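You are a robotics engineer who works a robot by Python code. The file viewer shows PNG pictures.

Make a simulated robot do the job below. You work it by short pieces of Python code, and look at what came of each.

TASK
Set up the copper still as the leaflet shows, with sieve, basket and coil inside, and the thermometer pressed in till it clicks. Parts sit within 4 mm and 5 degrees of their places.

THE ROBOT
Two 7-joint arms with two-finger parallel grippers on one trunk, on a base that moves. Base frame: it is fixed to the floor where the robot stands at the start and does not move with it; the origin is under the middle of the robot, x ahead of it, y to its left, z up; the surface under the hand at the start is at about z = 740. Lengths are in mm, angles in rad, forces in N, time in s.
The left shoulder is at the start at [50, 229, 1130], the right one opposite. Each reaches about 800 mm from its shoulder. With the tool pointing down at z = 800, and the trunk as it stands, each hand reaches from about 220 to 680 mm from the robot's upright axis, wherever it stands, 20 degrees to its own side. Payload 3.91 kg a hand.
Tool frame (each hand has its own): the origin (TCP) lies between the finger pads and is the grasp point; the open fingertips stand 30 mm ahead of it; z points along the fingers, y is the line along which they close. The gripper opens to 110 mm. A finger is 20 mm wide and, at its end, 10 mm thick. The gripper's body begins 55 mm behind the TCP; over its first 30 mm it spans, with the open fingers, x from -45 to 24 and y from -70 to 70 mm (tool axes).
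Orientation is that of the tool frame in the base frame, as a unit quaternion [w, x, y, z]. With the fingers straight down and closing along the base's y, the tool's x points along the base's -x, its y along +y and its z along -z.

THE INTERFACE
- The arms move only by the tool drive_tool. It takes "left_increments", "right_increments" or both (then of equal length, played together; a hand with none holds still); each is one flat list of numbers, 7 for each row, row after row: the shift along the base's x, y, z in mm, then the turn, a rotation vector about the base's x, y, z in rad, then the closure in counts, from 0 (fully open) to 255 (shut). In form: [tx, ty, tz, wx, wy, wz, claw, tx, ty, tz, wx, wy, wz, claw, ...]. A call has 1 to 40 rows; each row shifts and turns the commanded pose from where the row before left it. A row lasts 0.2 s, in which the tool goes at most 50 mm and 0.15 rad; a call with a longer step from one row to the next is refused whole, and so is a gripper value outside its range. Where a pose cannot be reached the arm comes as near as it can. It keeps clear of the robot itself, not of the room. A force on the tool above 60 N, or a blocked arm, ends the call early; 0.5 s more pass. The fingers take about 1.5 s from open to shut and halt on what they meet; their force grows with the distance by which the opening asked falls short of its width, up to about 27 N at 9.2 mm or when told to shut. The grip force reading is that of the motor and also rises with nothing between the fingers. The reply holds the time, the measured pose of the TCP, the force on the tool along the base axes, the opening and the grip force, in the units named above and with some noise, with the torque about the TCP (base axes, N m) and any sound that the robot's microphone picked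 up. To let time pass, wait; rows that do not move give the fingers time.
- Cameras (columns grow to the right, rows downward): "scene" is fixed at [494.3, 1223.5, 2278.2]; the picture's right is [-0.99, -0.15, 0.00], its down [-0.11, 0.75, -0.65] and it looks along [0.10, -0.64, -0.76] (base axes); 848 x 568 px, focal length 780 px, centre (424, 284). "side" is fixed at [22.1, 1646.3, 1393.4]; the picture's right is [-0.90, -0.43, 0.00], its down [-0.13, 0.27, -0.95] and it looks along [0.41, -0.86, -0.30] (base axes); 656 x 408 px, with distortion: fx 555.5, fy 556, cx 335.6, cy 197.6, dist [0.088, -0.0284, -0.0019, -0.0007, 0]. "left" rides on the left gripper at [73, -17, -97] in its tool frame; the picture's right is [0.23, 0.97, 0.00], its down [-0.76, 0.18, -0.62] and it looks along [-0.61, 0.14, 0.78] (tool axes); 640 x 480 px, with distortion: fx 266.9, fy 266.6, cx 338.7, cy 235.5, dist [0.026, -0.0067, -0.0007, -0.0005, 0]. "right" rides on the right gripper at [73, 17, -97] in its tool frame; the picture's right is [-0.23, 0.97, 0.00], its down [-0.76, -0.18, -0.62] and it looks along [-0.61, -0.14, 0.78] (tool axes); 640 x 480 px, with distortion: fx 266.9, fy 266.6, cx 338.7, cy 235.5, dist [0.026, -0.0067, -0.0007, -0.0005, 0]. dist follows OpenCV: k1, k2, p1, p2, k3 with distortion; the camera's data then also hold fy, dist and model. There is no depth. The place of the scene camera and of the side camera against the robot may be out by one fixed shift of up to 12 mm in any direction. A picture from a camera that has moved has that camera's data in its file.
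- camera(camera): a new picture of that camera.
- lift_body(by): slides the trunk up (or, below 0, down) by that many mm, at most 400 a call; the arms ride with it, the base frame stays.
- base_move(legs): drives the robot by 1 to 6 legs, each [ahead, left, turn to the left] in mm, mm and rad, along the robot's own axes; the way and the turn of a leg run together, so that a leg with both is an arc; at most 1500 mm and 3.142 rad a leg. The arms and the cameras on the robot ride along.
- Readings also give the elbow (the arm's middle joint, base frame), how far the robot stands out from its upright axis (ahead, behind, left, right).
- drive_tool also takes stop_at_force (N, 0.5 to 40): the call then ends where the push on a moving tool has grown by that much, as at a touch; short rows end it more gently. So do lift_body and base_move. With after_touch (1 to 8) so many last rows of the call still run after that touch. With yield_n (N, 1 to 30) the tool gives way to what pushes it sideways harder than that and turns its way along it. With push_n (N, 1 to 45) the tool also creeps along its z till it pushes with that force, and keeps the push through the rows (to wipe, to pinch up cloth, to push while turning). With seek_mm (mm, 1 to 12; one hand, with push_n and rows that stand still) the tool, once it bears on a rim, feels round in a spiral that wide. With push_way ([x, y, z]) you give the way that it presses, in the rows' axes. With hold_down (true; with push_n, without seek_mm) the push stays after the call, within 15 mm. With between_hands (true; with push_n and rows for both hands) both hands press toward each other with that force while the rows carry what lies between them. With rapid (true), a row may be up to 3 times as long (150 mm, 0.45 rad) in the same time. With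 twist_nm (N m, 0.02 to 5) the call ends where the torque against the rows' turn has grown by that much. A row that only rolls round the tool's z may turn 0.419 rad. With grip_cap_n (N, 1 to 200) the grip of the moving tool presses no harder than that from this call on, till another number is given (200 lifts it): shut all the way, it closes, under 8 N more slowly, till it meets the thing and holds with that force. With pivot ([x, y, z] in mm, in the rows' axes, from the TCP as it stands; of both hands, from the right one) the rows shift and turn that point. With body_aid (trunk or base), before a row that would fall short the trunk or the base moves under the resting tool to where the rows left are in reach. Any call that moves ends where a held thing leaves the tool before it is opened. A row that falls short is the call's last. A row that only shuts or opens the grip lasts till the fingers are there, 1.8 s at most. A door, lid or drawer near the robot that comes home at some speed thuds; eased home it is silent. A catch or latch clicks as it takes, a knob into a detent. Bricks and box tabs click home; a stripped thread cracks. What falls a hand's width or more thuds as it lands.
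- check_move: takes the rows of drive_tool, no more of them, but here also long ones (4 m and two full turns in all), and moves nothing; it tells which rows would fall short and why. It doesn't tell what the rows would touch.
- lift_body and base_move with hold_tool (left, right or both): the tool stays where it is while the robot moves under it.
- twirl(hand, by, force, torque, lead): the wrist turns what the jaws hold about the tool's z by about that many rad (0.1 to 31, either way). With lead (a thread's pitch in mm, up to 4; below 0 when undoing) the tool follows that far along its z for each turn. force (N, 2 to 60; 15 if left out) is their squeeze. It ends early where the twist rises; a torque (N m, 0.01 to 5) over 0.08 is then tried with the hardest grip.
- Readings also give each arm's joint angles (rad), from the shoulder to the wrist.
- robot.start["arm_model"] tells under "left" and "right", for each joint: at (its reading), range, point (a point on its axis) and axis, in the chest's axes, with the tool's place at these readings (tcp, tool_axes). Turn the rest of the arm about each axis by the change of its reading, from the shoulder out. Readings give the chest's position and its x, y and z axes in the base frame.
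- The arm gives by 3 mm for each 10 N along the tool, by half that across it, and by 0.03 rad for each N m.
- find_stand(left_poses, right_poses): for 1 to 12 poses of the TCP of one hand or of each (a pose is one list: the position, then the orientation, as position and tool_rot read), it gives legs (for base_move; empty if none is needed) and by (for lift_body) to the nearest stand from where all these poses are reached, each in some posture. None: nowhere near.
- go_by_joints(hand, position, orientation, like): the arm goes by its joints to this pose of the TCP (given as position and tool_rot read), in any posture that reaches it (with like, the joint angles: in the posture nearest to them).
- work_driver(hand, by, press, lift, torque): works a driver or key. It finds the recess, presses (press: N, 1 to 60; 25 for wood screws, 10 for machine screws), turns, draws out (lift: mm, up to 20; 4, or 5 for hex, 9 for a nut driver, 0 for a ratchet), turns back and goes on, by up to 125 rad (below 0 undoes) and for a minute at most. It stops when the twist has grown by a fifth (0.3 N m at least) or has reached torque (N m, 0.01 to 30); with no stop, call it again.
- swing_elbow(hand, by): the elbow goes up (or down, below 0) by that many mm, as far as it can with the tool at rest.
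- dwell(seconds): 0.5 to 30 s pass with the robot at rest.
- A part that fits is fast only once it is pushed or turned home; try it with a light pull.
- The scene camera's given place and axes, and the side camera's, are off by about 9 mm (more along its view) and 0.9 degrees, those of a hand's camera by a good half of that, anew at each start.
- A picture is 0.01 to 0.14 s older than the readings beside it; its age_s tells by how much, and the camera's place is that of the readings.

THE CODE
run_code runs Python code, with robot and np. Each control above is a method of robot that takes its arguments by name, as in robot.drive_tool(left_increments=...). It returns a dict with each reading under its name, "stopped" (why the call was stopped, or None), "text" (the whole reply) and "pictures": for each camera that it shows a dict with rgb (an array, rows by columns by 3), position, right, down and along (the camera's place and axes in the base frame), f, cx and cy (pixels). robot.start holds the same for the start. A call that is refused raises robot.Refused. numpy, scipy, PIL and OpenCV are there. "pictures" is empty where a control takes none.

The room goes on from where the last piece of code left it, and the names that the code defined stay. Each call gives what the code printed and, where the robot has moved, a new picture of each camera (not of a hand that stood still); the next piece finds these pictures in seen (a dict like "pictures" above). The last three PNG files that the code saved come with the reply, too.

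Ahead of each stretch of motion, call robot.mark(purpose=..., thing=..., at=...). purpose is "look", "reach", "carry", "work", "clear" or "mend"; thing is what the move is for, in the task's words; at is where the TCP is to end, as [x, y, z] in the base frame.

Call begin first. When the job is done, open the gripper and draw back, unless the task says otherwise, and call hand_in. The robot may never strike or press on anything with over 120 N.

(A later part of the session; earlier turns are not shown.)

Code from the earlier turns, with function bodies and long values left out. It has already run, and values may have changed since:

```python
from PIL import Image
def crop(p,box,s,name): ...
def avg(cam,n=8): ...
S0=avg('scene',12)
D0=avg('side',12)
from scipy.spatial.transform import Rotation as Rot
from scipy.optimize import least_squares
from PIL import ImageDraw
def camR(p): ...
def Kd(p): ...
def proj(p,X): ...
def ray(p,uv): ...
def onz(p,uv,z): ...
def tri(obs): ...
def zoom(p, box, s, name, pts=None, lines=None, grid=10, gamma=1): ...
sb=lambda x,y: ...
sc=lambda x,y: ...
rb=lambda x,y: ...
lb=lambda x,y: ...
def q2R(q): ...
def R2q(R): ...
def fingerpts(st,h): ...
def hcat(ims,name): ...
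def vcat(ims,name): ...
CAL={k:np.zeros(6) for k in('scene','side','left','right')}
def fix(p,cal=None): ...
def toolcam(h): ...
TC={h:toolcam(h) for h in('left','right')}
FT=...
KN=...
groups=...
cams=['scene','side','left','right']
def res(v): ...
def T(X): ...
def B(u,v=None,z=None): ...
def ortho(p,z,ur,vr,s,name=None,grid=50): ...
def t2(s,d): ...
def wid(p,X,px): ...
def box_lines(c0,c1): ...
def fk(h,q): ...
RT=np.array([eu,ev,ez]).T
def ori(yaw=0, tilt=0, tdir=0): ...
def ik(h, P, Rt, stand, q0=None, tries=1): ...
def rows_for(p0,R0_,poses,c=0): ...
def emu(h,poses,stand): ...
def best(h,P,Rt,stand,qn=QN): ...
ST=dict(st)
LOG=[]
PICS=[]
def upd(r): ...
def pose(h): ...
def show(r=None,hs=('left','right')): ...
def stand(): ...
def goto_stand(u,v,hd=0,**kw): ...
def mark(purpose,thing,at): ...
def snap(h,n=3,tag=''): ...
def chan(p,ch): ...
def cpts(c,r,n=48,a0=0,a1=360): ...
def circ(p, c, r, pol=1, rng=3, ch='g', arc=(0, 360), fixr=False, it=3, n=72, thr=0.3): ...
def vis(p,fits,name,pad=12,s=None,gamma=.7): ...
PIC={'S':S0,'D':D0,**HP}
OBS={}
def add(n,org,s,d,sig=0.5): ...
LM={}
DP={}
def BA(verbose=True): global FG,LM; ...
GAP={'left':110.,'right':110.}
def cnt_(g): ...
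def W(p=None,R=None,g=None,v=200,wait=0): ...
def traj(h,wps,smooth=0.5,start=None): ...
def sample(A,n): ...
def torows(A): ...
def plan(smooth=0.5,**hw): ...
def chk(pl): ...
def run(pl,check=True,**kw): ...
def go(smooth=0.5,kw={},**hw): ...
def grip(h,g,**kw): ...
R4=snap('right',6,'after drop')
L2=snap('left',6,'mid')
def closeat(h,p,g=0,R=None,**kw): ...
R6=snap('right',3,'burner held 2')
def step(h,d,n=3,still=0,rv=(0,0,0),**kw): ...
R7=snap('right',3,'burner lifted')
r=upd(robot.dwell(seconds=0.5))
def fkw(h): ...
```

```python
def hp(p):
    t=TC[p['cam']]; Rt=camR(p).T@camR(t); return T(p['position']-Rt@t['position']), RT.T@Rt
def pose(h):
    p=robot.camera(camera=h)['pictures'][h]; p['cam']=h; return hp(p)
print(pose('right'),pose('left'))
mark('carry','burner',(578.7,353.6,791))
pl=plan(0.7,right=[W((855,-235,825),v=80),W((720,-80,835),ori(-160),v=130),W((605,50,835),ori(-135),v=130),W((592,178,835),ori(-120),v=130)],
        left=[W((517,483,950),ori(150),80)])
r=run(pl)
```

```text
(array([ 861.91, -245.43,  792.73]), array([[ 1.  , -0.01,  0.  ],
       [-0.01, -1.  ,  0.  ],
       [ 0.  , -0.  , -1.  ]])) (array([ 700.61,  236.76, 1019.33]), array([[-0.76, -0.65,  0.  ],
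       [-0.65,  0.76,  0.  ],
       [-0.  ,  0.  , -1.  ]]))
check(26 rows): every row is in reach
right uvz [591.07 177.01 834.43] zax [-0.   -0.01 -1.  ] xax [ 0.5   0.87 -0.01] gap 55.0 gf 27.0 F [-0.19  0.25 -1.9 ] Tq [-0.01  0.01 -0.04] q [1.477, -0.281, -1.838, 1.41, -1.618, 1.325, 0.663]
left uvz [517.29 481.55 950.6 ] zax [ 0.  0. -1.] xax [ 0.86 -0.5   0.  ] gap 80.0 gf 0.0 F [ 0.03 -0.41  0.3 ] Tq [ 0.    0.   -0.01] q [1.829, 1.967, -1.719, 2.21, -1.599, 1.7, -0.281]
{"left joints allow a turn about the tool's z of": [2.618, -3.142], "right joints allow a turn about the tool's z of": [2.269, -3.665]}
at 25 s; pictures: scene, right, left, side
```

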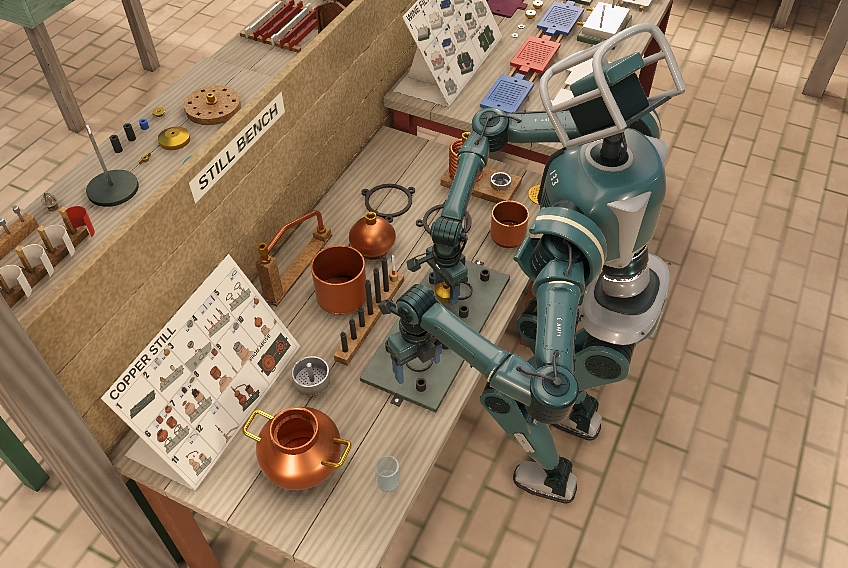

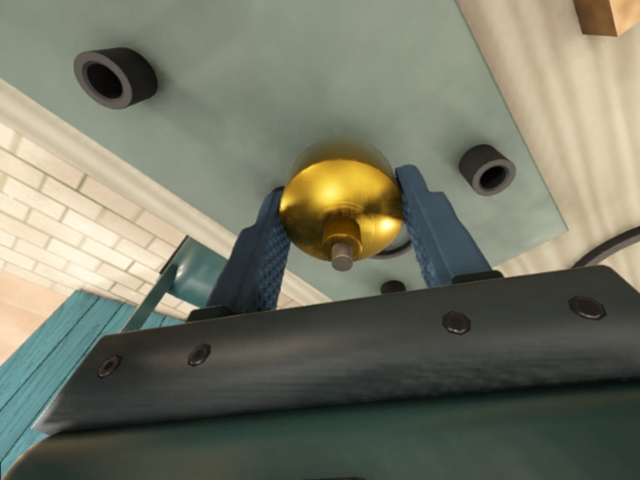

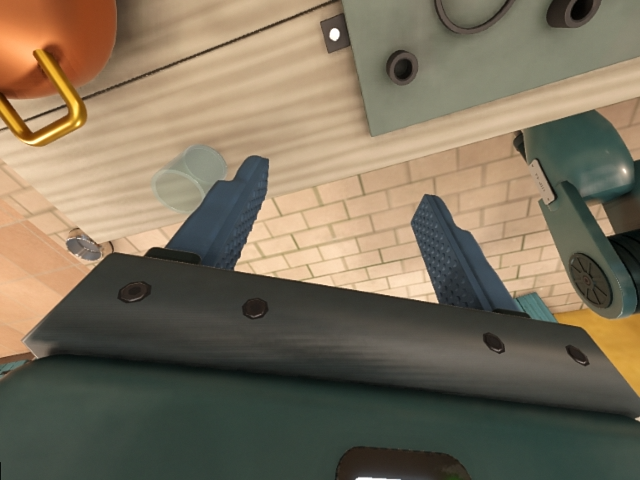

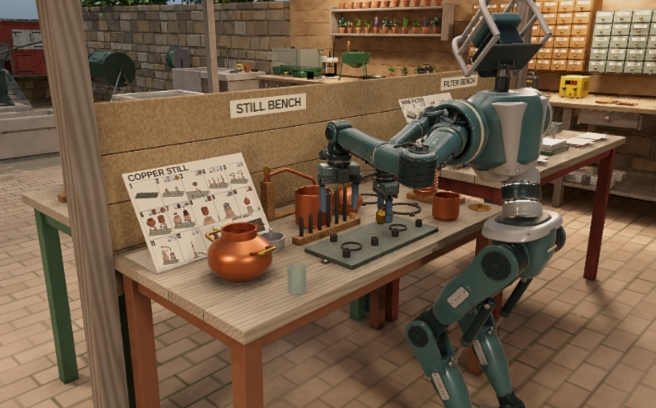

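```python
R8=snap('right',4,'over plate'); L3=snap('left',4,'near glass')
r=goto_stand(258,195); show(r)
R9=snap('right',6,'over ringL'); L4=snap('left',6,'over glass')
def autosock(n,p,ks=('sA','sB','sC','sD','sE','sF'),addobs=True,rng=3.5,out=None):
    PIC[n]=p; q=fix(p); fs=[]
    for k in ks:
        uv=proj(q,B(*LM[k]))[0]
        if (B(*LM[k])-q['position'])@q['along']<20 or not(5<uv[0]<635 and 5<uv[1]<330): continue
        f=circ(q,LM[k],7.0,1,rng,'lg')
        if f and f['frac']>0.8 and 6<f['r']<8:
            print(n,k,f['c'][:2],'d',(f['c']-LM[k])[:2],round(f['r'],2),round(f['frac'],2)); fs.append(f)
            if addobs: OBS[n,k]=(f['uv'],0.25)
    return vis(q,fs,out,pad=8) if fs else None
ims=[autosock(n,p) for n,p in (('R4',R4),('L2',L2),('R8',R8),('L3',L3),('R9',R9),('L4',L4))]
vcat([i for i in ims if i],'a.png')
```

```text
stand [ 259.6  191.5   -0.  1130.7]
left uvz [504.51 661.13 950.59] zax [ 0.  0. -1.] xax [ 0.86 -0.5   0.  ] gap 80.0 gf 0.1 F [-0.82 -0.06  0.1 ] Tq [-0.01 -0.    0.01] q [1.829, 1.97, -1.719, 2.21, -1.599, 1.698, -0.281]
right uvz [577.2  357.15 835.45] zax [-0. -0. -1.] xax [ 0.5   0.87 -0.01] gap 55.0 gf 27.3 F [-0.07 -0.44 -0.6 ] Tq [-0.   -0.02 -0.02] q [1.478, -0.279, -1.836, 1.412, -1.618, 1.323, 0.663]
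L2 sD [540.19 289.36] d [0.52 1.89] 7.08 1.0
L2 sE [655.09 355.38] d [-0.15  1.7 ] 6.87 0.96
L2 sF [540.2  422.28] d [0.17 1.58] 6.85 1.0
R8 sA [655.71 113.92] d [ 1.02 -0.02] 7.0 1.0
R8 sD [540.71 287.45] d [ 1.04 -0.02] 7.05 1.0
L3 sF [540.54 422.55] d [0.52 1.86] 7.47 0.97
R9 sD [538.23 286.57] d [-1.44 -0.9 ] 6.74 1.0
R9 sE [654.  353.3] d [-1.24 -0.38] 7.34 0.96
R9 sF [538.69 420.19] d [-1.34 -0.5 ] 7.08 0.96
at 27 s; pictures: scene, right, left, side, a.png
```

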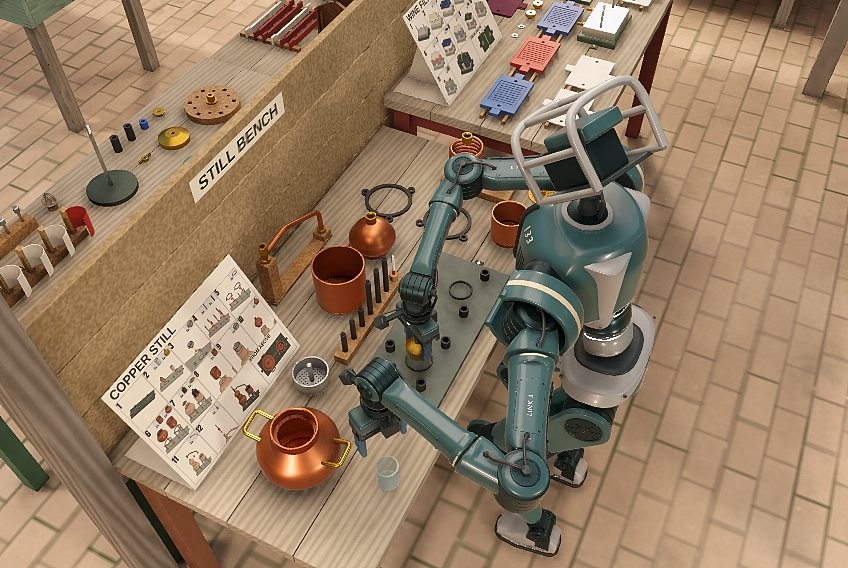

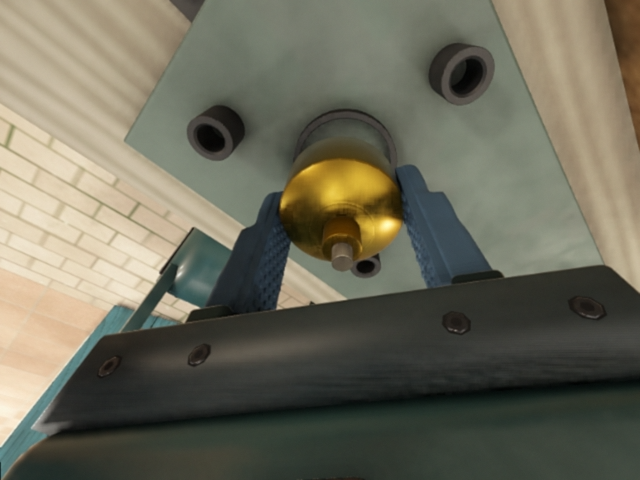

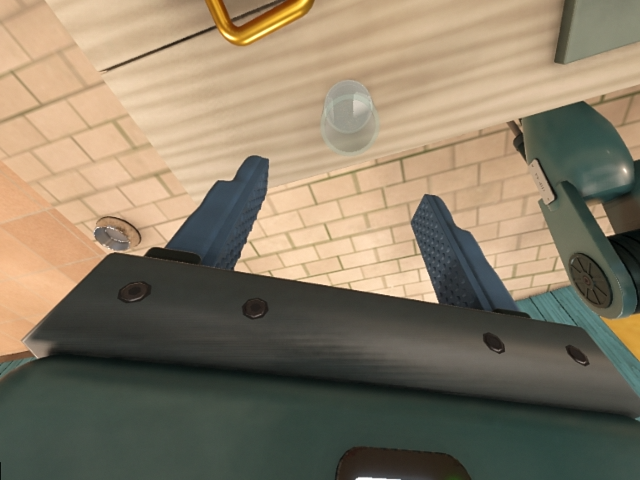

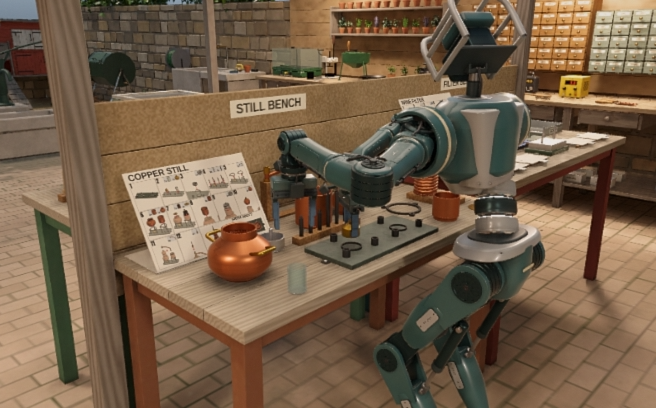

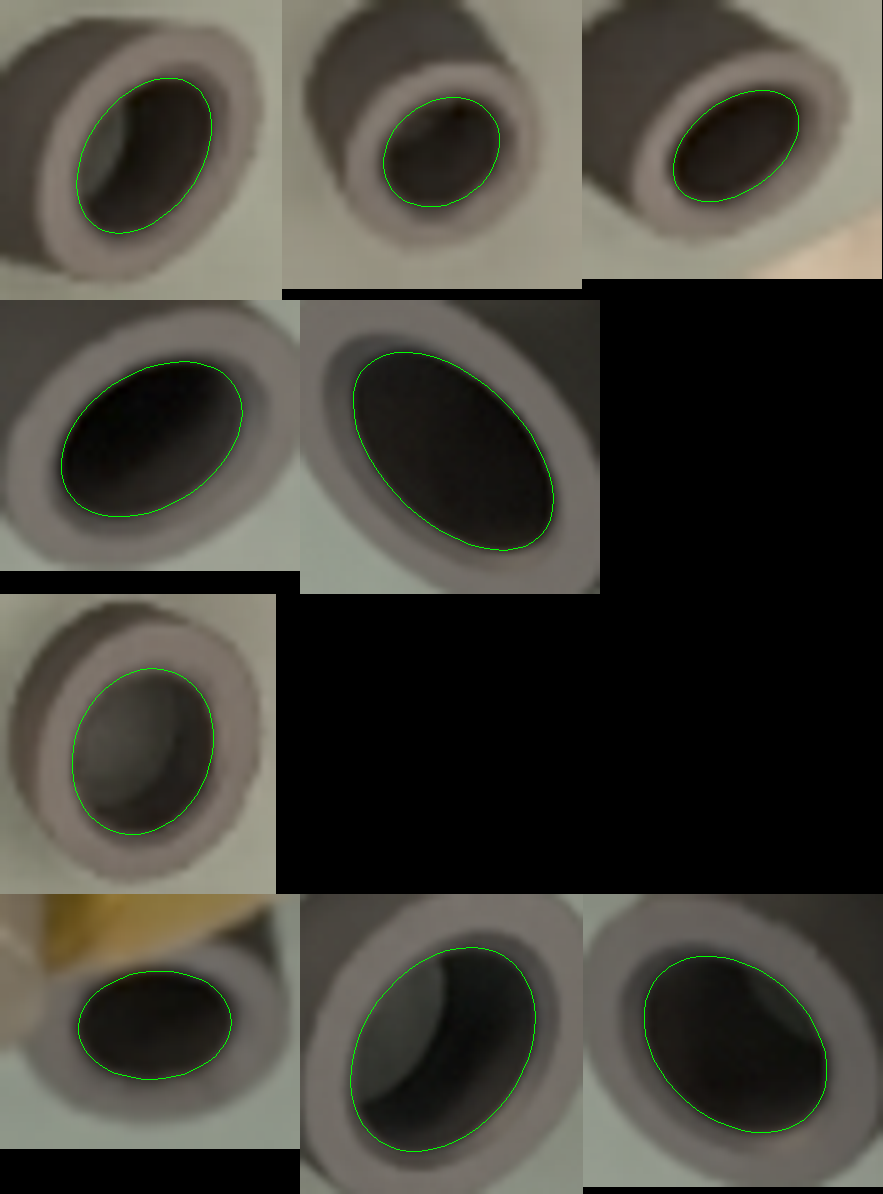

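```python
import inspect
PRI=np.array([.9,.9,.9,1.5,1.5,1.5])
def BA(verbose=True):
    global LM,FG
    cnt={}
    for (n,k) in OBS: cnt.setdefault(k,[]).append(n)
    ks=[k for k in cnt if len(cnt[k])>1]; ps=[n for n in PIC if PIC[n]['cam'] in('left','right') and any(o[0]==n for o in OBS)]
    X0=np.array([B(*LM[k]) if k in LM else tri([(fix(PIC[n]),OBS[n,k][0]) for n in cnt[k]])[0] for k in ks])
    sc6=np.array([1,1,1,.001,.001,.001]); ob={n:[(ks.index(k),)+OBS[m,k] for (m,k) in OBS if m==n and k in ks] for n in PIC}
    ob={n:(np.array([o[0] for o in v]),np.array([o[1] for o in v]),np.array([o[2] for o in v])[:,None]) for n,v in ob.items() if v}
    gi=[[ks.index(k) for k in m if k in ks] for m in groups.values()]; n0=27+6*len(ps)
    def res(v):
        cal={c:v[6*i:6*i+6]*sc6 for i,c in enumerate(cams)}; fz,fw,fg=v[24:27]; dp=v[27:n0].reshape(-1,6); X=v[n0:].reshape(-1,3); r=[]
        for n,(ii,uv,sg) in ob.items():
            p=PIC[n]; c=cal[p['cam']]+(dp[ps.index(n)]*sc6 if n in ps else 0); r.append(((proj(fix(p,{p['cam']:c}),X[ii])-uv)/sg).ravel())
        for ii in gi: z=X[ii,2]; r.append((z-z.mean())/0.2)
        for h in FT:
            t=fix(TC[h],cal); r.append(((proj(t,[[o[0][0]*(10+fw),o[0][1]*((o[2]/2 if len(o)>2 else 55)+fg),30+fz] for o in FT[h]])-np.array([o[1] for o in FT[h]]))/0.5).ravel())
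        for c,x,uv in KN: r.append((proj(fix(PIC[c],cal),x)[0]-uv)/0.7)
        for i,c in enumerate(cams): r+=[v[6*i:6*i+3]/(10 if i<2 else 5),v[6*i+3:6*i+6]/(10 if i<2 else 7)]
        r+=[[fz/1,fw/.7,fg/1.],(dp/PRI).ravel()]
        return np.concatenate(r)
    v0=np.r_[np.concatenate([CAL[c]/sc6 for c in cams]),FG,np.concatenate([DP.get(n,np.zeros(6)) for n in ps]),X0.ravel()]
    s=least_squares(res,v0,loss='soft_l1',max_nfev=15); v=s.x; cov=np.sqrt(np.diag(np.linalg.inv(s.jac.T@s.jac)))
    for i,c in enumerate(cams): CAL[c]=v[6*i:6*i+6]*sc6; print(c,v[6*i:6*i+6],'+-',cov[6*i:6*i+6])
    FG=v[24:27]; print('cost',s.cost,len(s.fun),'finger',FG)
    for n,d in zip(ps,v[27:n0].reshape(-1,6)): DP[n]=d
    for k,x,sd_ in zip(ks,v[n0:].reshape(-1,3),cov[n0:].reshape(-1,3)):
        LM[k]=T(x)
        if verbose is True or (verbose and k in verbose): print(k,LM[k],'+-',sd_)
OBS.pop(('S','rk1'),None); OBS.pop(('R0','bk3'),None); OBS.pop(('D','coltop'),None)
FT['right']+=[((1,-1),(260.3,195.3),80.),((-1,-1),(273.5,223.7),80.),((1,1),(420.6,162.2),80.),((-1,1),(421.6,197),80.)]
import time; t0=time.time(); BA(['sA','sB','sC','sD','sE','sF','cFL','coltop','funnel','coiltop']); print(time.time()-t0)
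def standc(p,ks):
    q=fix(p); d=[]
    for k in ks:
        f=circ(q,LM[k],7,1,3.5,'lg')
        if f and f['frac']>.8 and 6<f['r']<8: d.append(f['c']-LM[k]); print(' ',k,d[-1][:2],round(f['r'],2))
    return np.mean(d,0)
CL=np.mean([LM[k] for k in('sD','sE','sF')],0); CR=np.mean([LM[k] for k in('sA','sB','sC')],0); print(CL,CR)
d=standc(R9,('sD','sE','sF')); p9,Rr=hp(R9); print('hand',p9,'ring',CL+d)
for dz in (-7,-8,-9,-10,-11):
    f=circ(fix(R9),p9+[0,0,dz],28,-1,3,'sat'); print(dz,f['c']-p9,f['r'],f['frac'])
zoom(L4,(300,60,400,175),8,'a.png',lines=[proj(fix(L4),cpts((503,657.5,z),24.3)) for z in(741,811.5)])
print(hp(L4))
```

```text
scene [  7.34  -5.01  -1.03  -1.45  -2.16 -10.97] +- [4.55 4.56 3.91 2.51 2.38 2.06]
side [ 4.02 -8.83 -3.94 -9.14 -2.87  5.59] +- [4.41 5.04 5.38 2.92 2.41 2.85]
left [-3.35  3.05  4.18 -3.17 -1.34  5.84] +- [0.38 0.67 1.   2.76 2.08 1.49]
right [-1.8   1.43  7.13 -6.13 -4.88  6.62] +- [0.27 0.63 1.04 2.16 1.55 1.3 ]
cost 54.52874413962635 408 finger [-0.03 -0.54  0.88]
sA [654.94 114.31 779.44] +- [0.52 0.49 1.12]
sB [539.67  48.4  779.35] +- [0.52 0.56 1.12]
sC [539.57 181.53 779.34] +- [0.49 0.49 1.12]
sD [539.76 287.93 779.41] +- [0.51 0.52 1.12]
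sE [654.93 354.18 779.34] +- [0.6  0.56 1.13]
sF [539.98 420.9  779.36] +- [0.59 0.66 1.12]
cFL [681.36 457.87 753.57] +- [0.89 0.97 1.27]
coiltop [ 747.65 -295.96  902.9 ] +- [0.96 0.92 1.33]
funnel [ 637.26 -294.75  785.  ] +- [0.8  0.92 1.47]
coltop [ 547.92 -131.48  824.44] +- [0.82 0.74 1.63]
11.541625261306763
[578.22 354.34 779.37] [578.06 114.75 779.38]
  sD [-1.48 -1.37] 6.74
  sE [-0.79 -0.83] 7.35
  sF [-1.37 -0.62] 7.09
hand [577.2  357.15 835.45] ring [577.01 353.4  779.37]
-7 [ 1.68  1.97 -7.  ] 27.7210335407765 0.8194444444444444
-8 [ 1.21  1.46 -8.  ] 28.00477883556401 0.8055555555555556
-9 [ 0.75  0.95 -9.  ] 28.281435357035537 0.8055555555555556
-10 [  0.29   0.44 -10.  ] 28.558410636424288 0.8055555555555556
-11 [ -0.17  -0.08 -11.  ] 28.843091118436398 0.8055555555555556
(array([504.51, 661.13, 950.59]), array([[ 0.86, -0.5 ,  0.  ],
       [-0.5 , -0.86,  0.  ],
       [ 0.  , -0.  , -1.  ]]))
at 27 s; pictures: a.png
```

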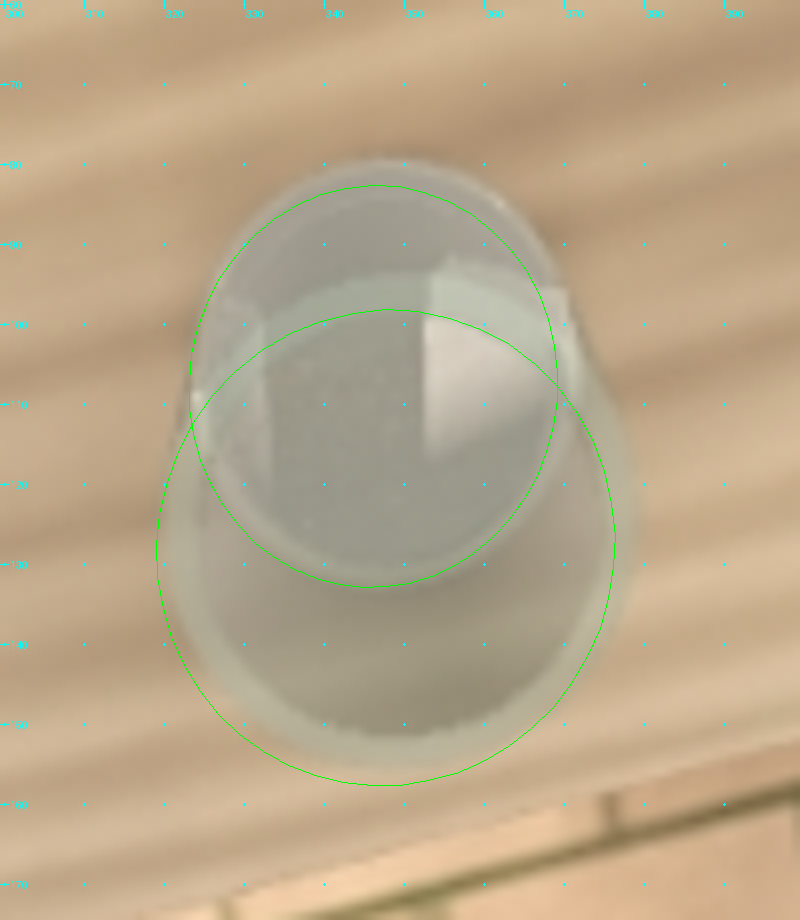

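```python
f1=circ(fix(L4),(505,655,811.5),24.8,1,3,'sat',arc=(40,270)); f2=circ(fix(L4),(505,655,742),24.8,1,3,'sat',arc=(-100,50)); print(f1['c'],f1['r'],f1['frac'],f2['c'],f2['r'],f2['frac'])
print(T(onz(fix(L4),(349.4,124.3),811.5)),T(onz(fix(L4),(348,104.8),742)))
gl=T(onz(fix(L4),(349.4,124.0),811.5))
mark('carry','burner',(575.8,351.9,790.5))
r=go(right=[W((575.8,351.9,815),ori(-120),v=60),W((575.8,351.9,799),v=40)],left=[W((gl[0],gl[1],870),ori(150),74,v=160),W((gl[0],gl[1],805),v=100)])
R10=snap('right',3,'ring low'); L5=snap('left',4,'at glass')
d=standc(R10,('sD','sE','sF')); p9,Rr=hp(R10); print('hand',p9,'ring',CL+d)
hcat([zoom(R10,(240,90,450,290),4,None,grid=20,gamma=.7),zoom(L5,(240,90,450,310),4,None,grid=20,lines=[proj(fix(L5),cpts((gl[0],gl[1],z),24.6)) for z in(741,811.5)])],'a.png')
```

```text
[505.27 655.35 811.5 ] 25.030012063179697 0.9027777777777778 [504.62 655.42 742.  ] 25.27494019314547 0.9861111111111112
[507.08 654.89 811.5 ] [506.76 654.48 742.  ]
check(9 rows): every row is in reach
right uvz [575.58 352.5  800.29] zax [ 0.  0. -1.] xax [0.5  0.87 0.  ] gap 55.0 gf 27.2 F [ 0.29  0.09 -0.5 ] Tq [-0.01 -0.    0.04] q [1.419, -0.279, -1.901, 1.396, -1.672, 1.265, 0.67]
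left uvz [506.88 655.45 803.48] zax [ 0.  0. -1.] xax [ 0.87 -0.5  -0.  ] gap 74.9 gf 0.2 F [0.35 0.22 0.1 ] Tq [-0.02 -0.02 -0.03] q [1.663, 1.852, -2.133, 2.114, -1.854, 1.183, -0.202]
{"left joints allow a turn about the tool's z of": [2.793, -3.665], "right joints allow a turn about the tool's z of": [2.269, -3.665]}
  sE [-0.45 -1.49] 7.39
  sF [-2.14 -0.56] 7.22
hand [575.58 352.5  800.29] ring [576.93 353.31 779.37]
at 29 s; pictures: scene, right, left, side, a.png
```

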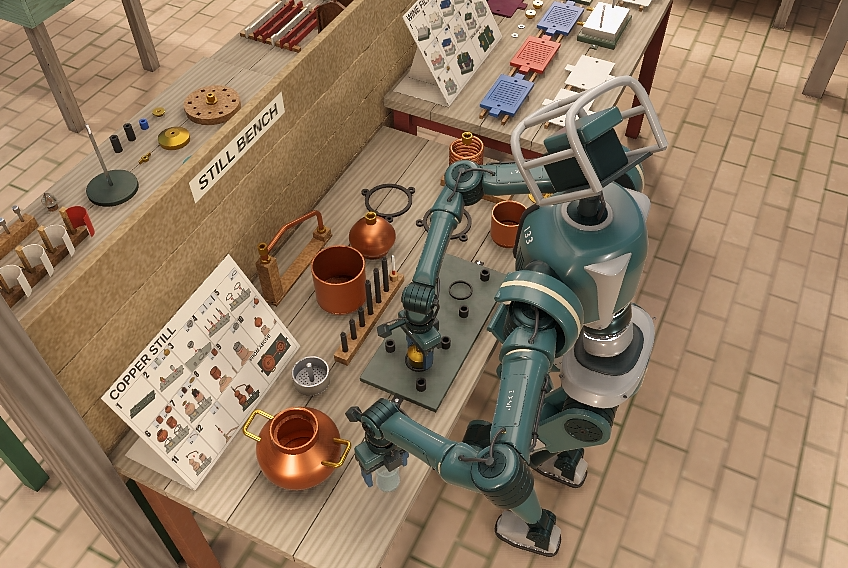

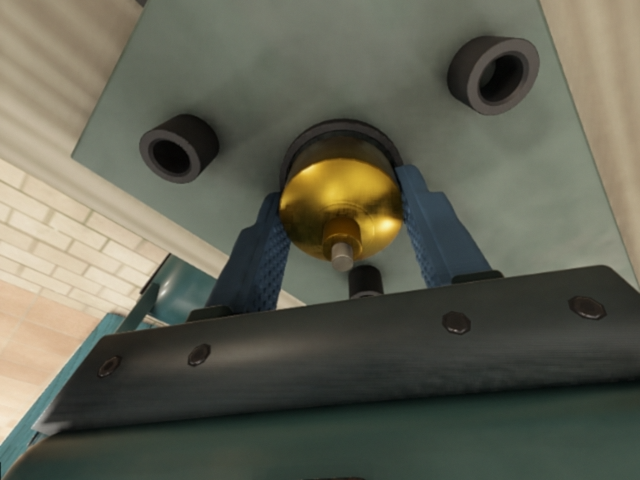

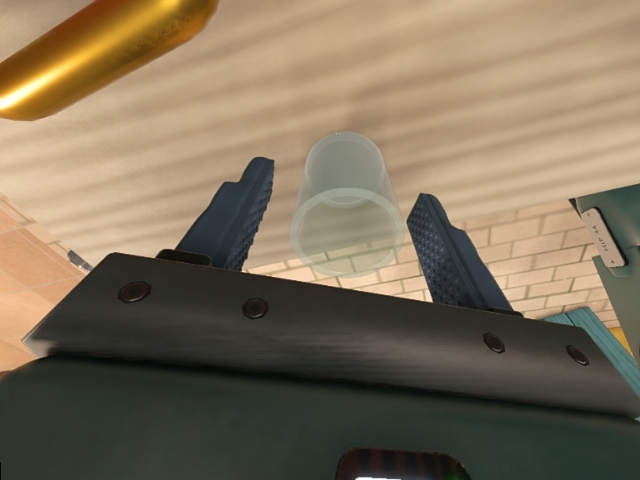

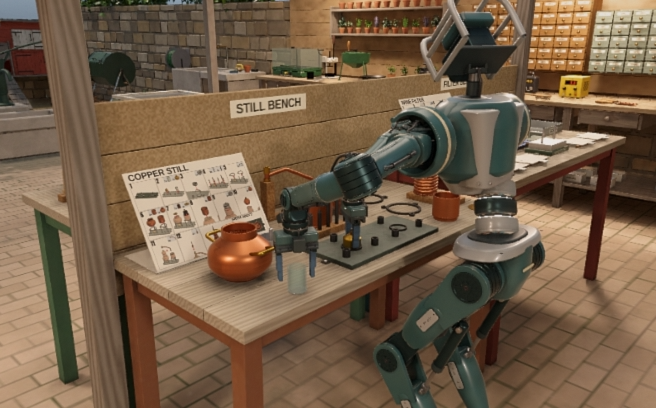

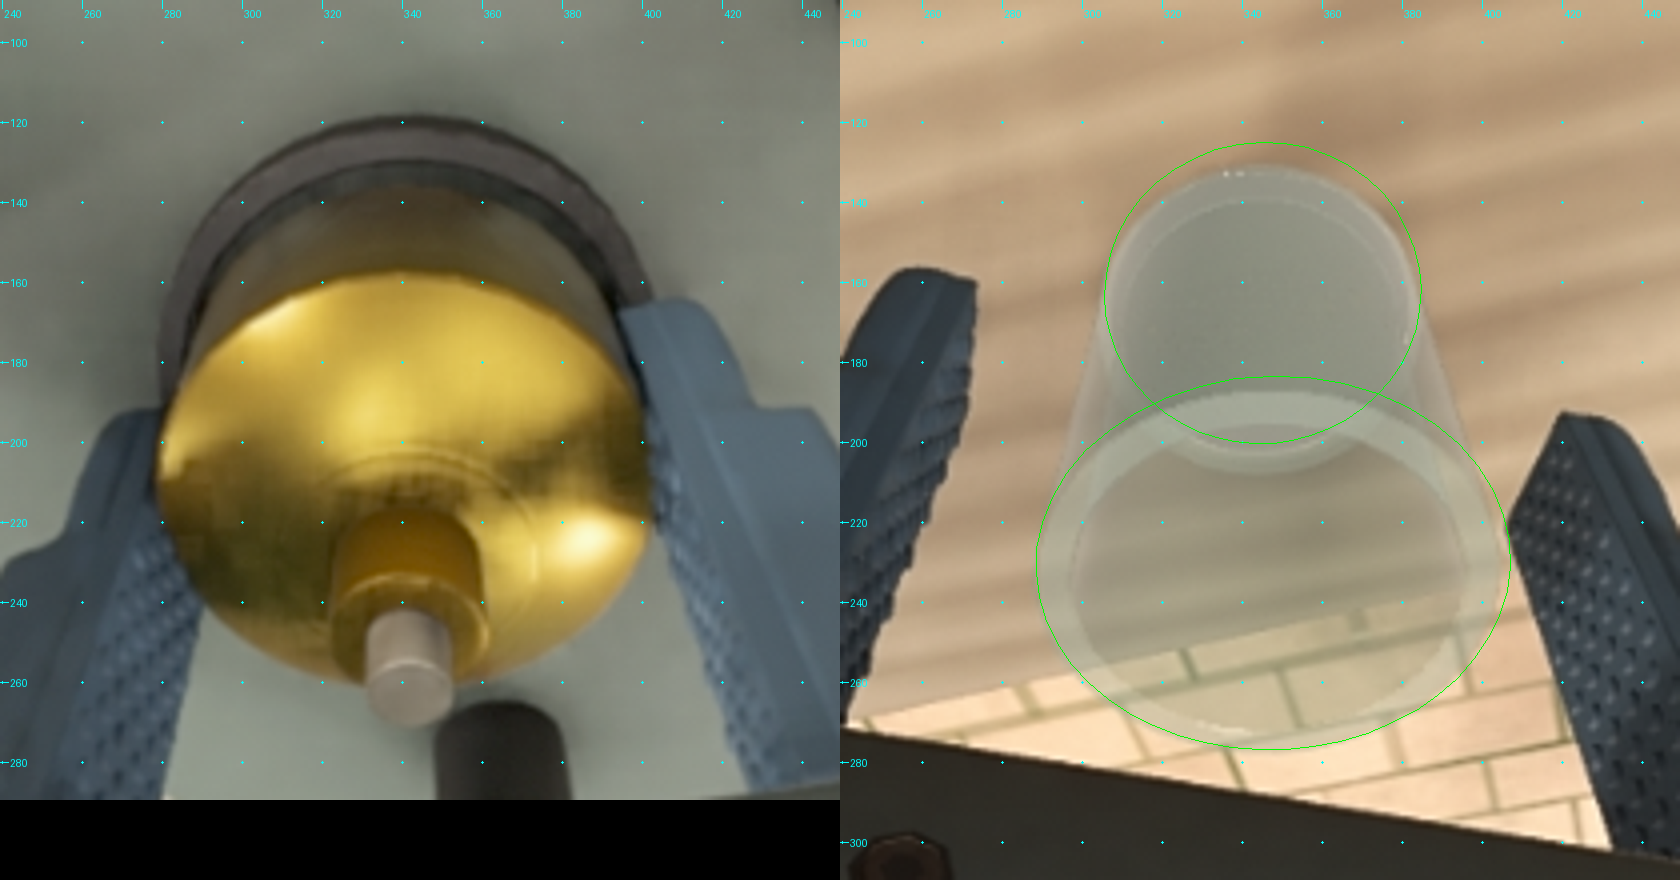

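```python
r=step('right',(0.1,-0.5,-13),5,stop_at_force=4)
R11=snap('right',3,'burner down'); zoom(R11,(240,90,450,290),4,'a.png',grid=20,gamma=.7)
for z in (807,809,811):
    f=circ(fix(L5),(505,656,z),24.3,1,3,'sat',arc=(40,260)); print(z,f['c'],f['r'],f['frac'])
f=circ(fix(L5),(504.5,656,742),24.6,1,3,'sat',arc=(-110,50)); print(f['c'],f['r'],f['frac'])
```

```text
STOPPED: stopped in row 4 (right hand): the force on the tool changed by as much as was asked; the commanded pose now lies on the row's line, as far along as the tool got
right uvz [575.99 352.91 795.39] zax [ 0. -0. -1.] xax [ 0.5   0.87 -0.  ] gap 55.0 gf 26.7 F [0.99 0.84 1.  ] Tq [0.01 0.09 0.02] q [1.41, -0.279, -1.908, 1.388, -1.677, 1.257, 0.665]
{"right joints allow a turn about the tool's z of": [2.793, -3.665], 'stopped in row 4 (right hand)': "the force on the tool changed by as much as was asked; the commanded pose now lies on the row's line, as far along as the tool got"}
807 [503.57 656.33 807.  ] 25.40518121837554 0.8194444444444444
809 [505.13 655.92 809.  ] 24.867225067268752 0.8194444444444444
811 [506.7  655.52 811.  ] 24.315872613482412 0.8194444444444444
[504.19 656.22 742.  ] 25.127667300755558 0.9166666666666666
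at 31 s; pictures: scene, right, side, a.png
```

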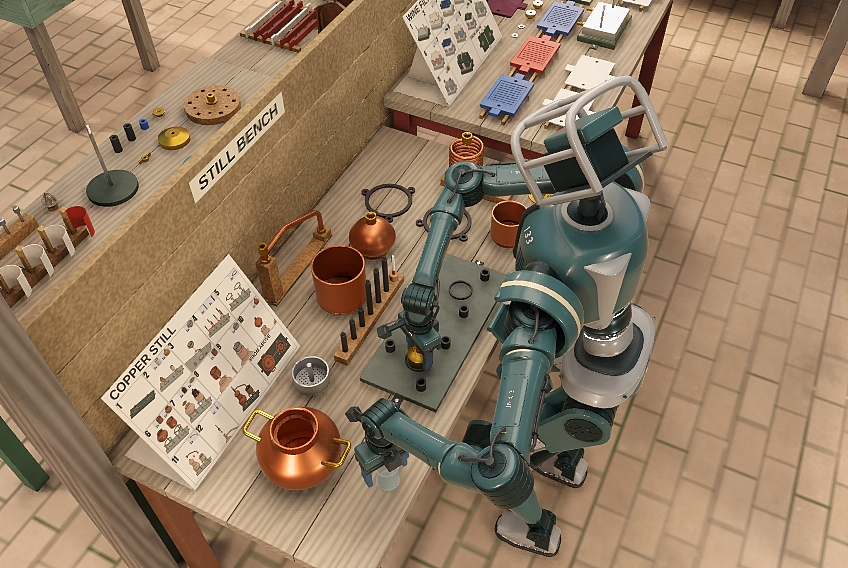

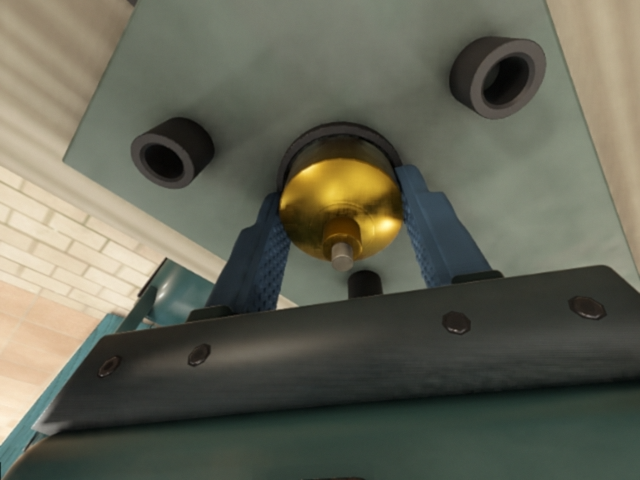

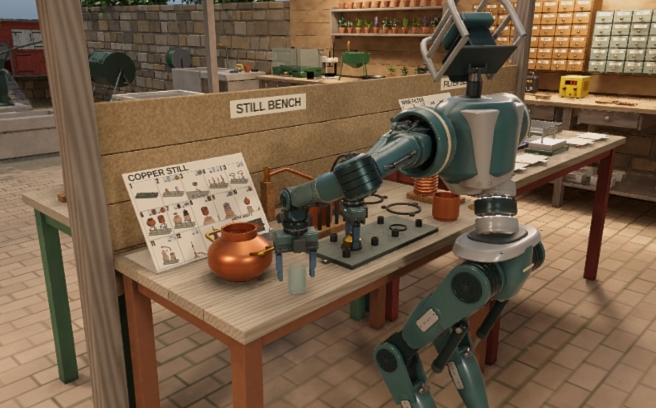

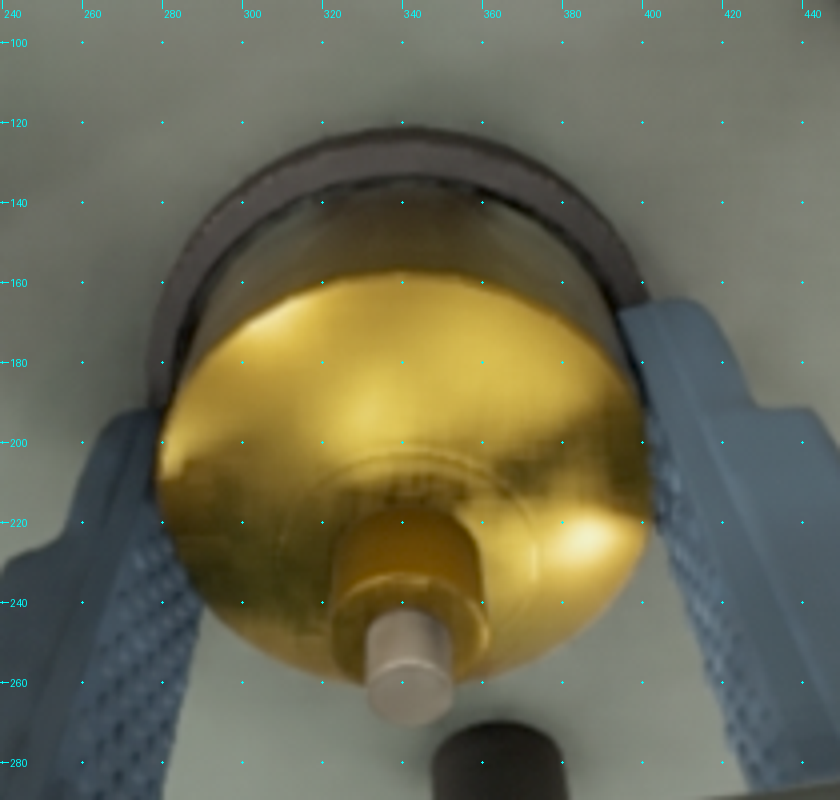

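```python
q=fix(R11); ph,Rr=hp(R11); d=standc(R11,('sE','sF')); c=CL+d; print(ph,c)
fs=[]
for z in (757,758.5,760):
    f=circ(q,(c[0],c[1],z),29.5,1,2,'g',arc=(-5,115)); print('inner',z,f['c'],f['r'],f['frac'])
    E=f['E']; print('   r about socket centre',np.round(np.linalg.norm(E[:,:2]-c[:2],axis=1)[::8],1))
for n,pp in (('R9',R9),('L3',L3),('L2',L2)):
    d_=standc(pp,('sD','sE','sF')); cc=CL+d_
    im=ortho(fix(pp),759,(cc[0]-45,cc[0]+45),(cc[1]-45,cc[1]+45),6,grid=0); dr=ImageDraw.Draw(im)
    for rr in (28,30,34): dr.ellipse([270-6*rr,270-6*rr,270+6*rr,270+6*rr],outline=(0,255,0))
    fs.append(im)
im=ortho(q,759,(c[0]-45,c[0]+45),(c[1]-45,c[1]+45),6,grid=0); im=Image.fromarray((255*(np.array(im)/255)**.6).astype(np.uint8)); dr=ImageDraw.Draw(im)
for rr in (28,30,34): dr.ellipse([270-6*rr,270-6*rr,270+6*rr,270+6*rr],outline=(0,255,0))
hcat([im,fs[0],fs[2]],'a.png')
S2=snap('scene',6); D2=snap('side',6)
hcat([zoom(S2,(395,335,440,380),16,None),zoom(D2,(330,215,375,260),16,None,gamma=.7)],'b.png')
```

```text
sE [-0.58 -0.64] 7.39
  sF [-2.4   0.16] 7.25
[575.99 352.91 795.39] [576.74 354.1  779.37]
inner 757 [574.15 351.06 757.  ] 31.98430257066811 1.0
   r about socket centre [29.8 29.3 28.4 28.2 28.  28.2 28.4 29.  29.7]
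inner 758.5 [574.71 351.68 758.5 ] 31.618818697032342 1.0
   r about socket centre [29.8 29.5 28.8 28.7 28.5 28.6 28.8 29.2 29.8]
inner 760 [575.26 352.3  760.  ] 31.256166883863052 1.0
   r about socket centre [29.9 29.7 29.2 29.1 28.9 29.1 29.2 29.5 29.9]
  sD [-1.48 -1.37] 6.74
  sE [-0.79 -0.83] 7.35
  sF [-1.37 -0.62] 7.09
  sF [0.89 1.46] 7.47
  sD [0.01 1.09] 7.09
  sE [-0.19  0.79] 6.87
  sF [-0.13  0.99] 6.84
at 31 s; pictures: a.png, b.png
```

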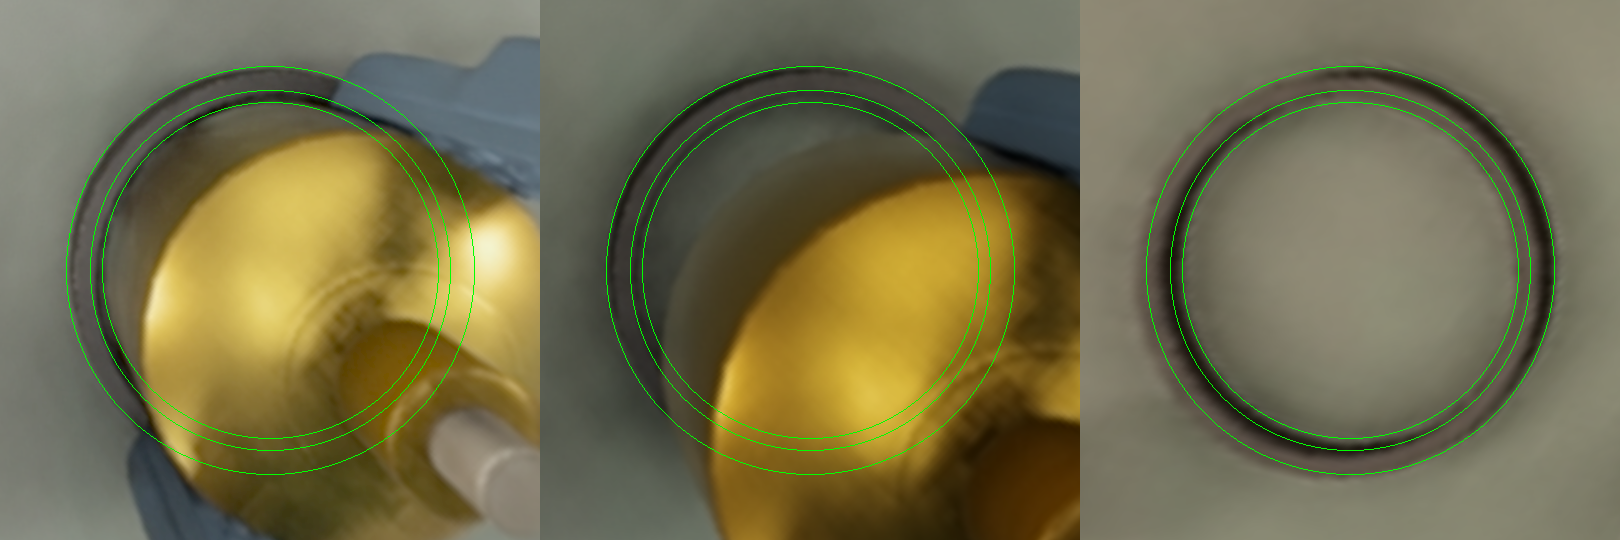

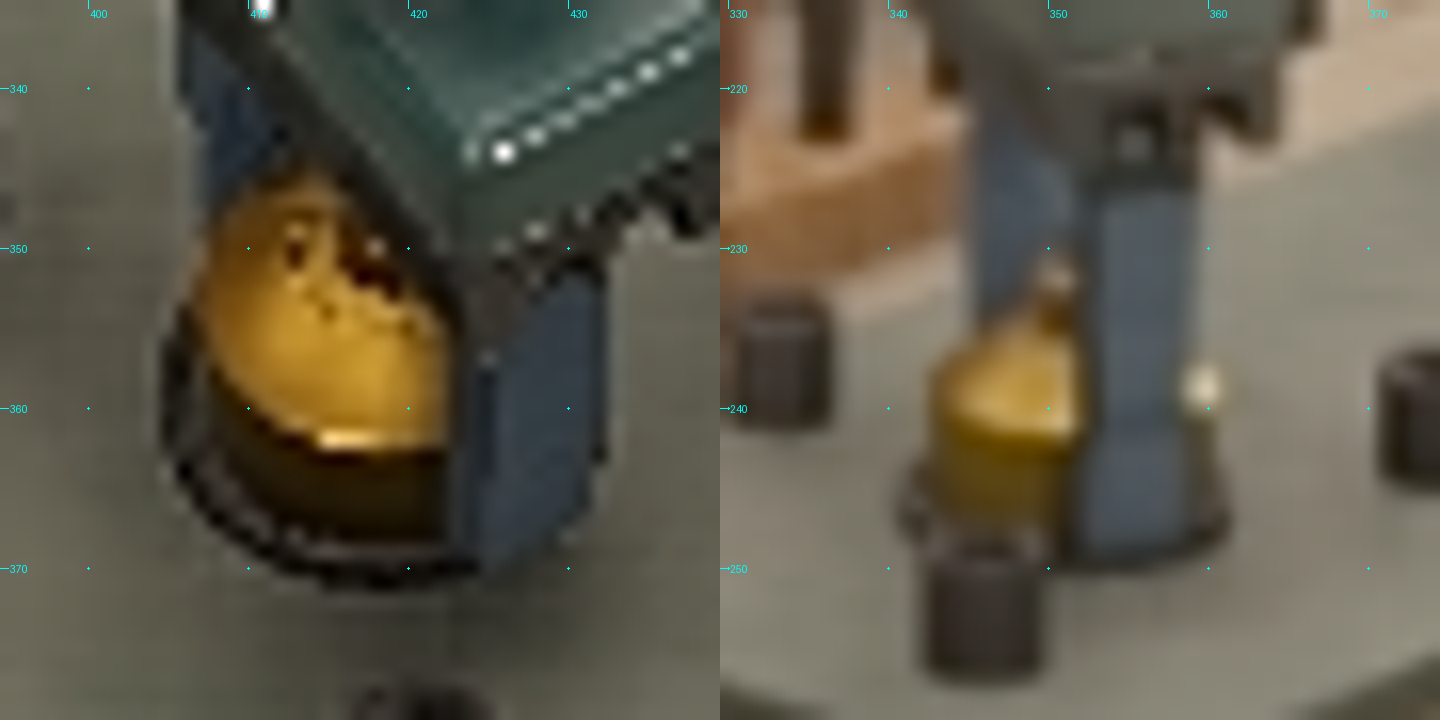

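```python
S=fix(S0); D=fix(D0)
def zat(p,uv,u,v):
    r_=ray(p,uv)[0]; c=T(p['position']); r_=T(r_); t=((np.array([u,v])-c[:2])@r_[:2])/(r_[:2]@r_[:2]); return c+t*r_
print('wick',zat(D,(350.5,231.2),578,354.4),'tip',zat(D,(355.5,248.8),544,373))
Dq=fix(D2); ln=[proj(Dq,cpts((578.2,354.3,z),rr,a0=50,a1=260)) for z,rr in((753.6,34),(760,34),(782.6,28))]
a=zoom(D2,(335,222,370,257),24,None,gamma=.7,lines=ln,pts=proj(Dq,[B(578.2,354.3,811.5),B(540,420.9,780.3)]))
b=zoom(D0,(335,222,370,257),24,None,gamma=.7,lines=ln[:2]+[proj(Dq,cpts((540,420.9,780.3),13))])
hcat([a,b],'a.png')
for l in LOG[-3:]:
    p,Rr,_=fk('right',l['right_joint angles']); A=np.array(l['chest axes']).T; print(l['time_s'],T(A@p+l['chest position']),T(l['right_position']),l['right_contact_force'],l['right_ft_torque'])
```

```text
wick [579.64 355.84 807.93] tip [543.53 372.6  764.48]
27.2 [579.59 357.29 833.17] [581.29 358.21 834.3 ] [-0.2, -0.4, -0.6] [-0.01, -0.02, -0.02]
29.5 [577.25 352.58 797.74] [577.54 353.22 797.1 ] [0.3, 0.0, -0.5] [-0.01, 0.0, 0.04]
30.8 [577.96 352.27 793.01] [577.31 352.31 793.2 ] [1.2, 0.5, 1.0] [0.04, 0.08, 0.02]
at 31 s; pictures: a.png
```

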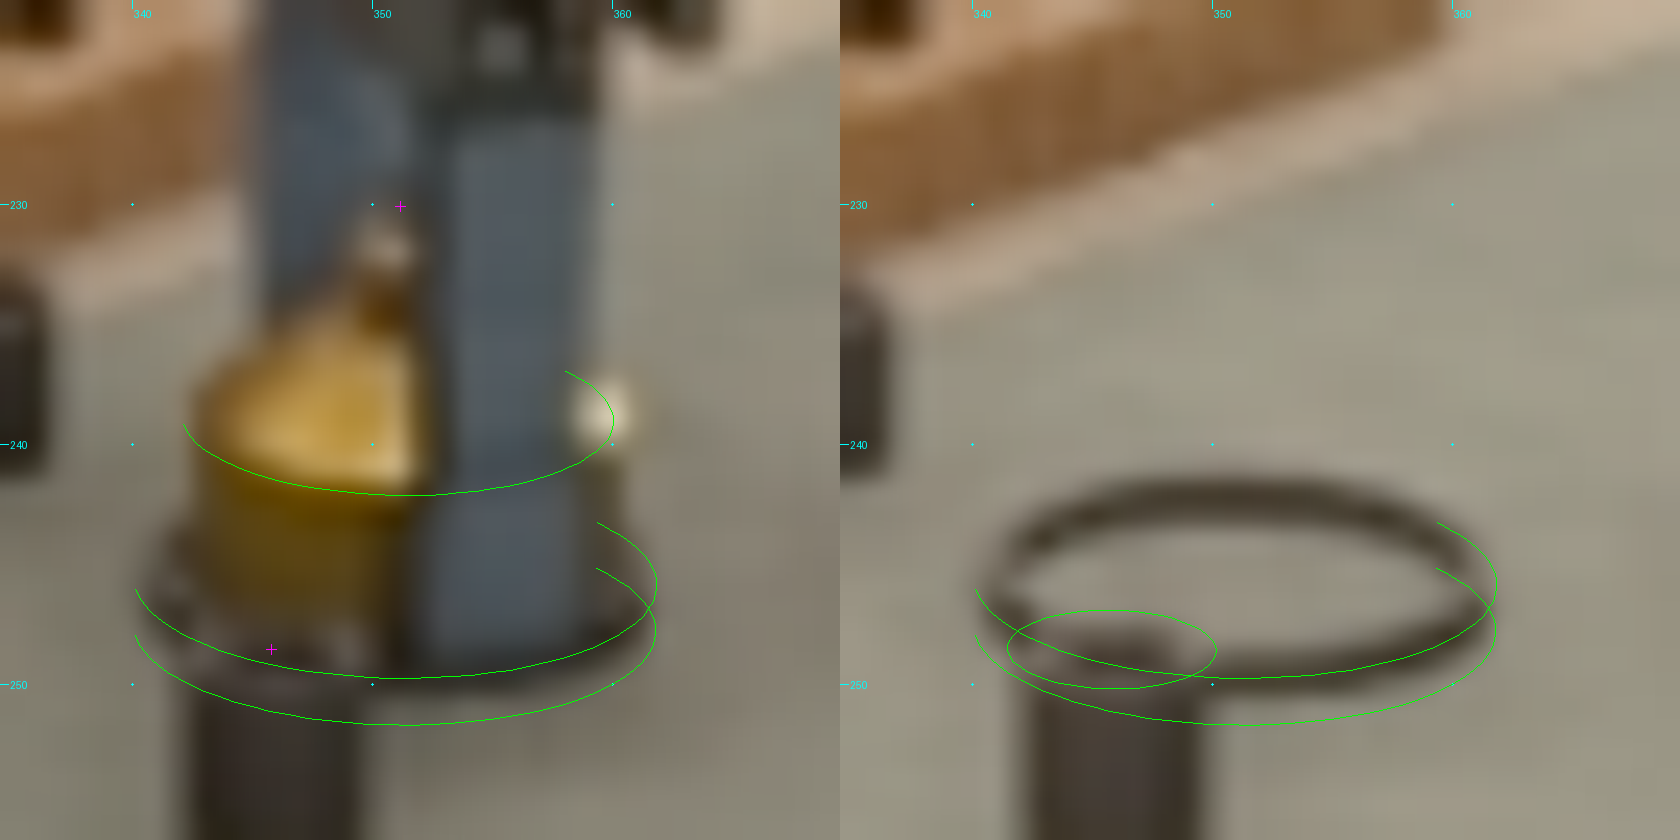

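```python
mark('clear','burner',(577,353,880))
grip('right',72)
R12=snap('right',3,'burner free')
mark('reach','glass',(504.5,656,803))
r=closeat('left',(504.4,656.1,803.5),grip_cap_n=16)
L6=snap('left',3,'glass held')
hcat([zoom(R12,(240,90,450,290),4,None,grid=20,gamma=.7),zoom(L6,(240,90,450,310),4,None,grid=20)],'a.png')
f=circ(fix(L6),(505,656,808.5),25,1,3,'sat',arc=(60,240)); print(f['c'],f['r'],f['frac'],hp(L6)[0])
f=circ(fix(L6),(504.5,656,742),25,1,3,'sat',arc=(-100,40)); print(f['c'],f['r'],f['frac'])
```

```text
right uvz [575.97 352.82 795.32] zax [ 0. -0. -1.] xax [ 0.5   0.87 -0.  ] gap 72.1 gf 0.1 F [-0.45 -0.88 -0.3 ] Tq [-0.01 -0.01  0.  ] q [1.41, -0.279, -1.908, 1.388, -1.677, 1.257, 0.665]
{'left_mean force': [0.33, -0.06, 0.13], 'right_mean force': [0.38, -0.09, 0.08], "right joints allow a turn about the tool's z of": [2.793, -3.665]}
left uvz [503.48 656.24 805.21] zax [ 0.  0. -1.] xax [ 0.86 -0.5   0.  ] gap 49.8 gf 16.1 F [-0.06 -0.13 -0.6 ] Tq [ 0.02  0.02 -0.02] q [1.66, 1.864, -2.131, 2.119, -1.857, 1.183, -0.208]
{"left joints allow a turn about the tool's z of": [2.793, -3.665]}
[503.09 656.69 808.5 ] 25.526051651136886 0.5972222222222222 [503.48 656.24 805.21]
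[502.99 656.56 742.  ] 25.45653591797568 0.9861111111111112
at 33 s; pictures: scene, right, left, side, a.png
```

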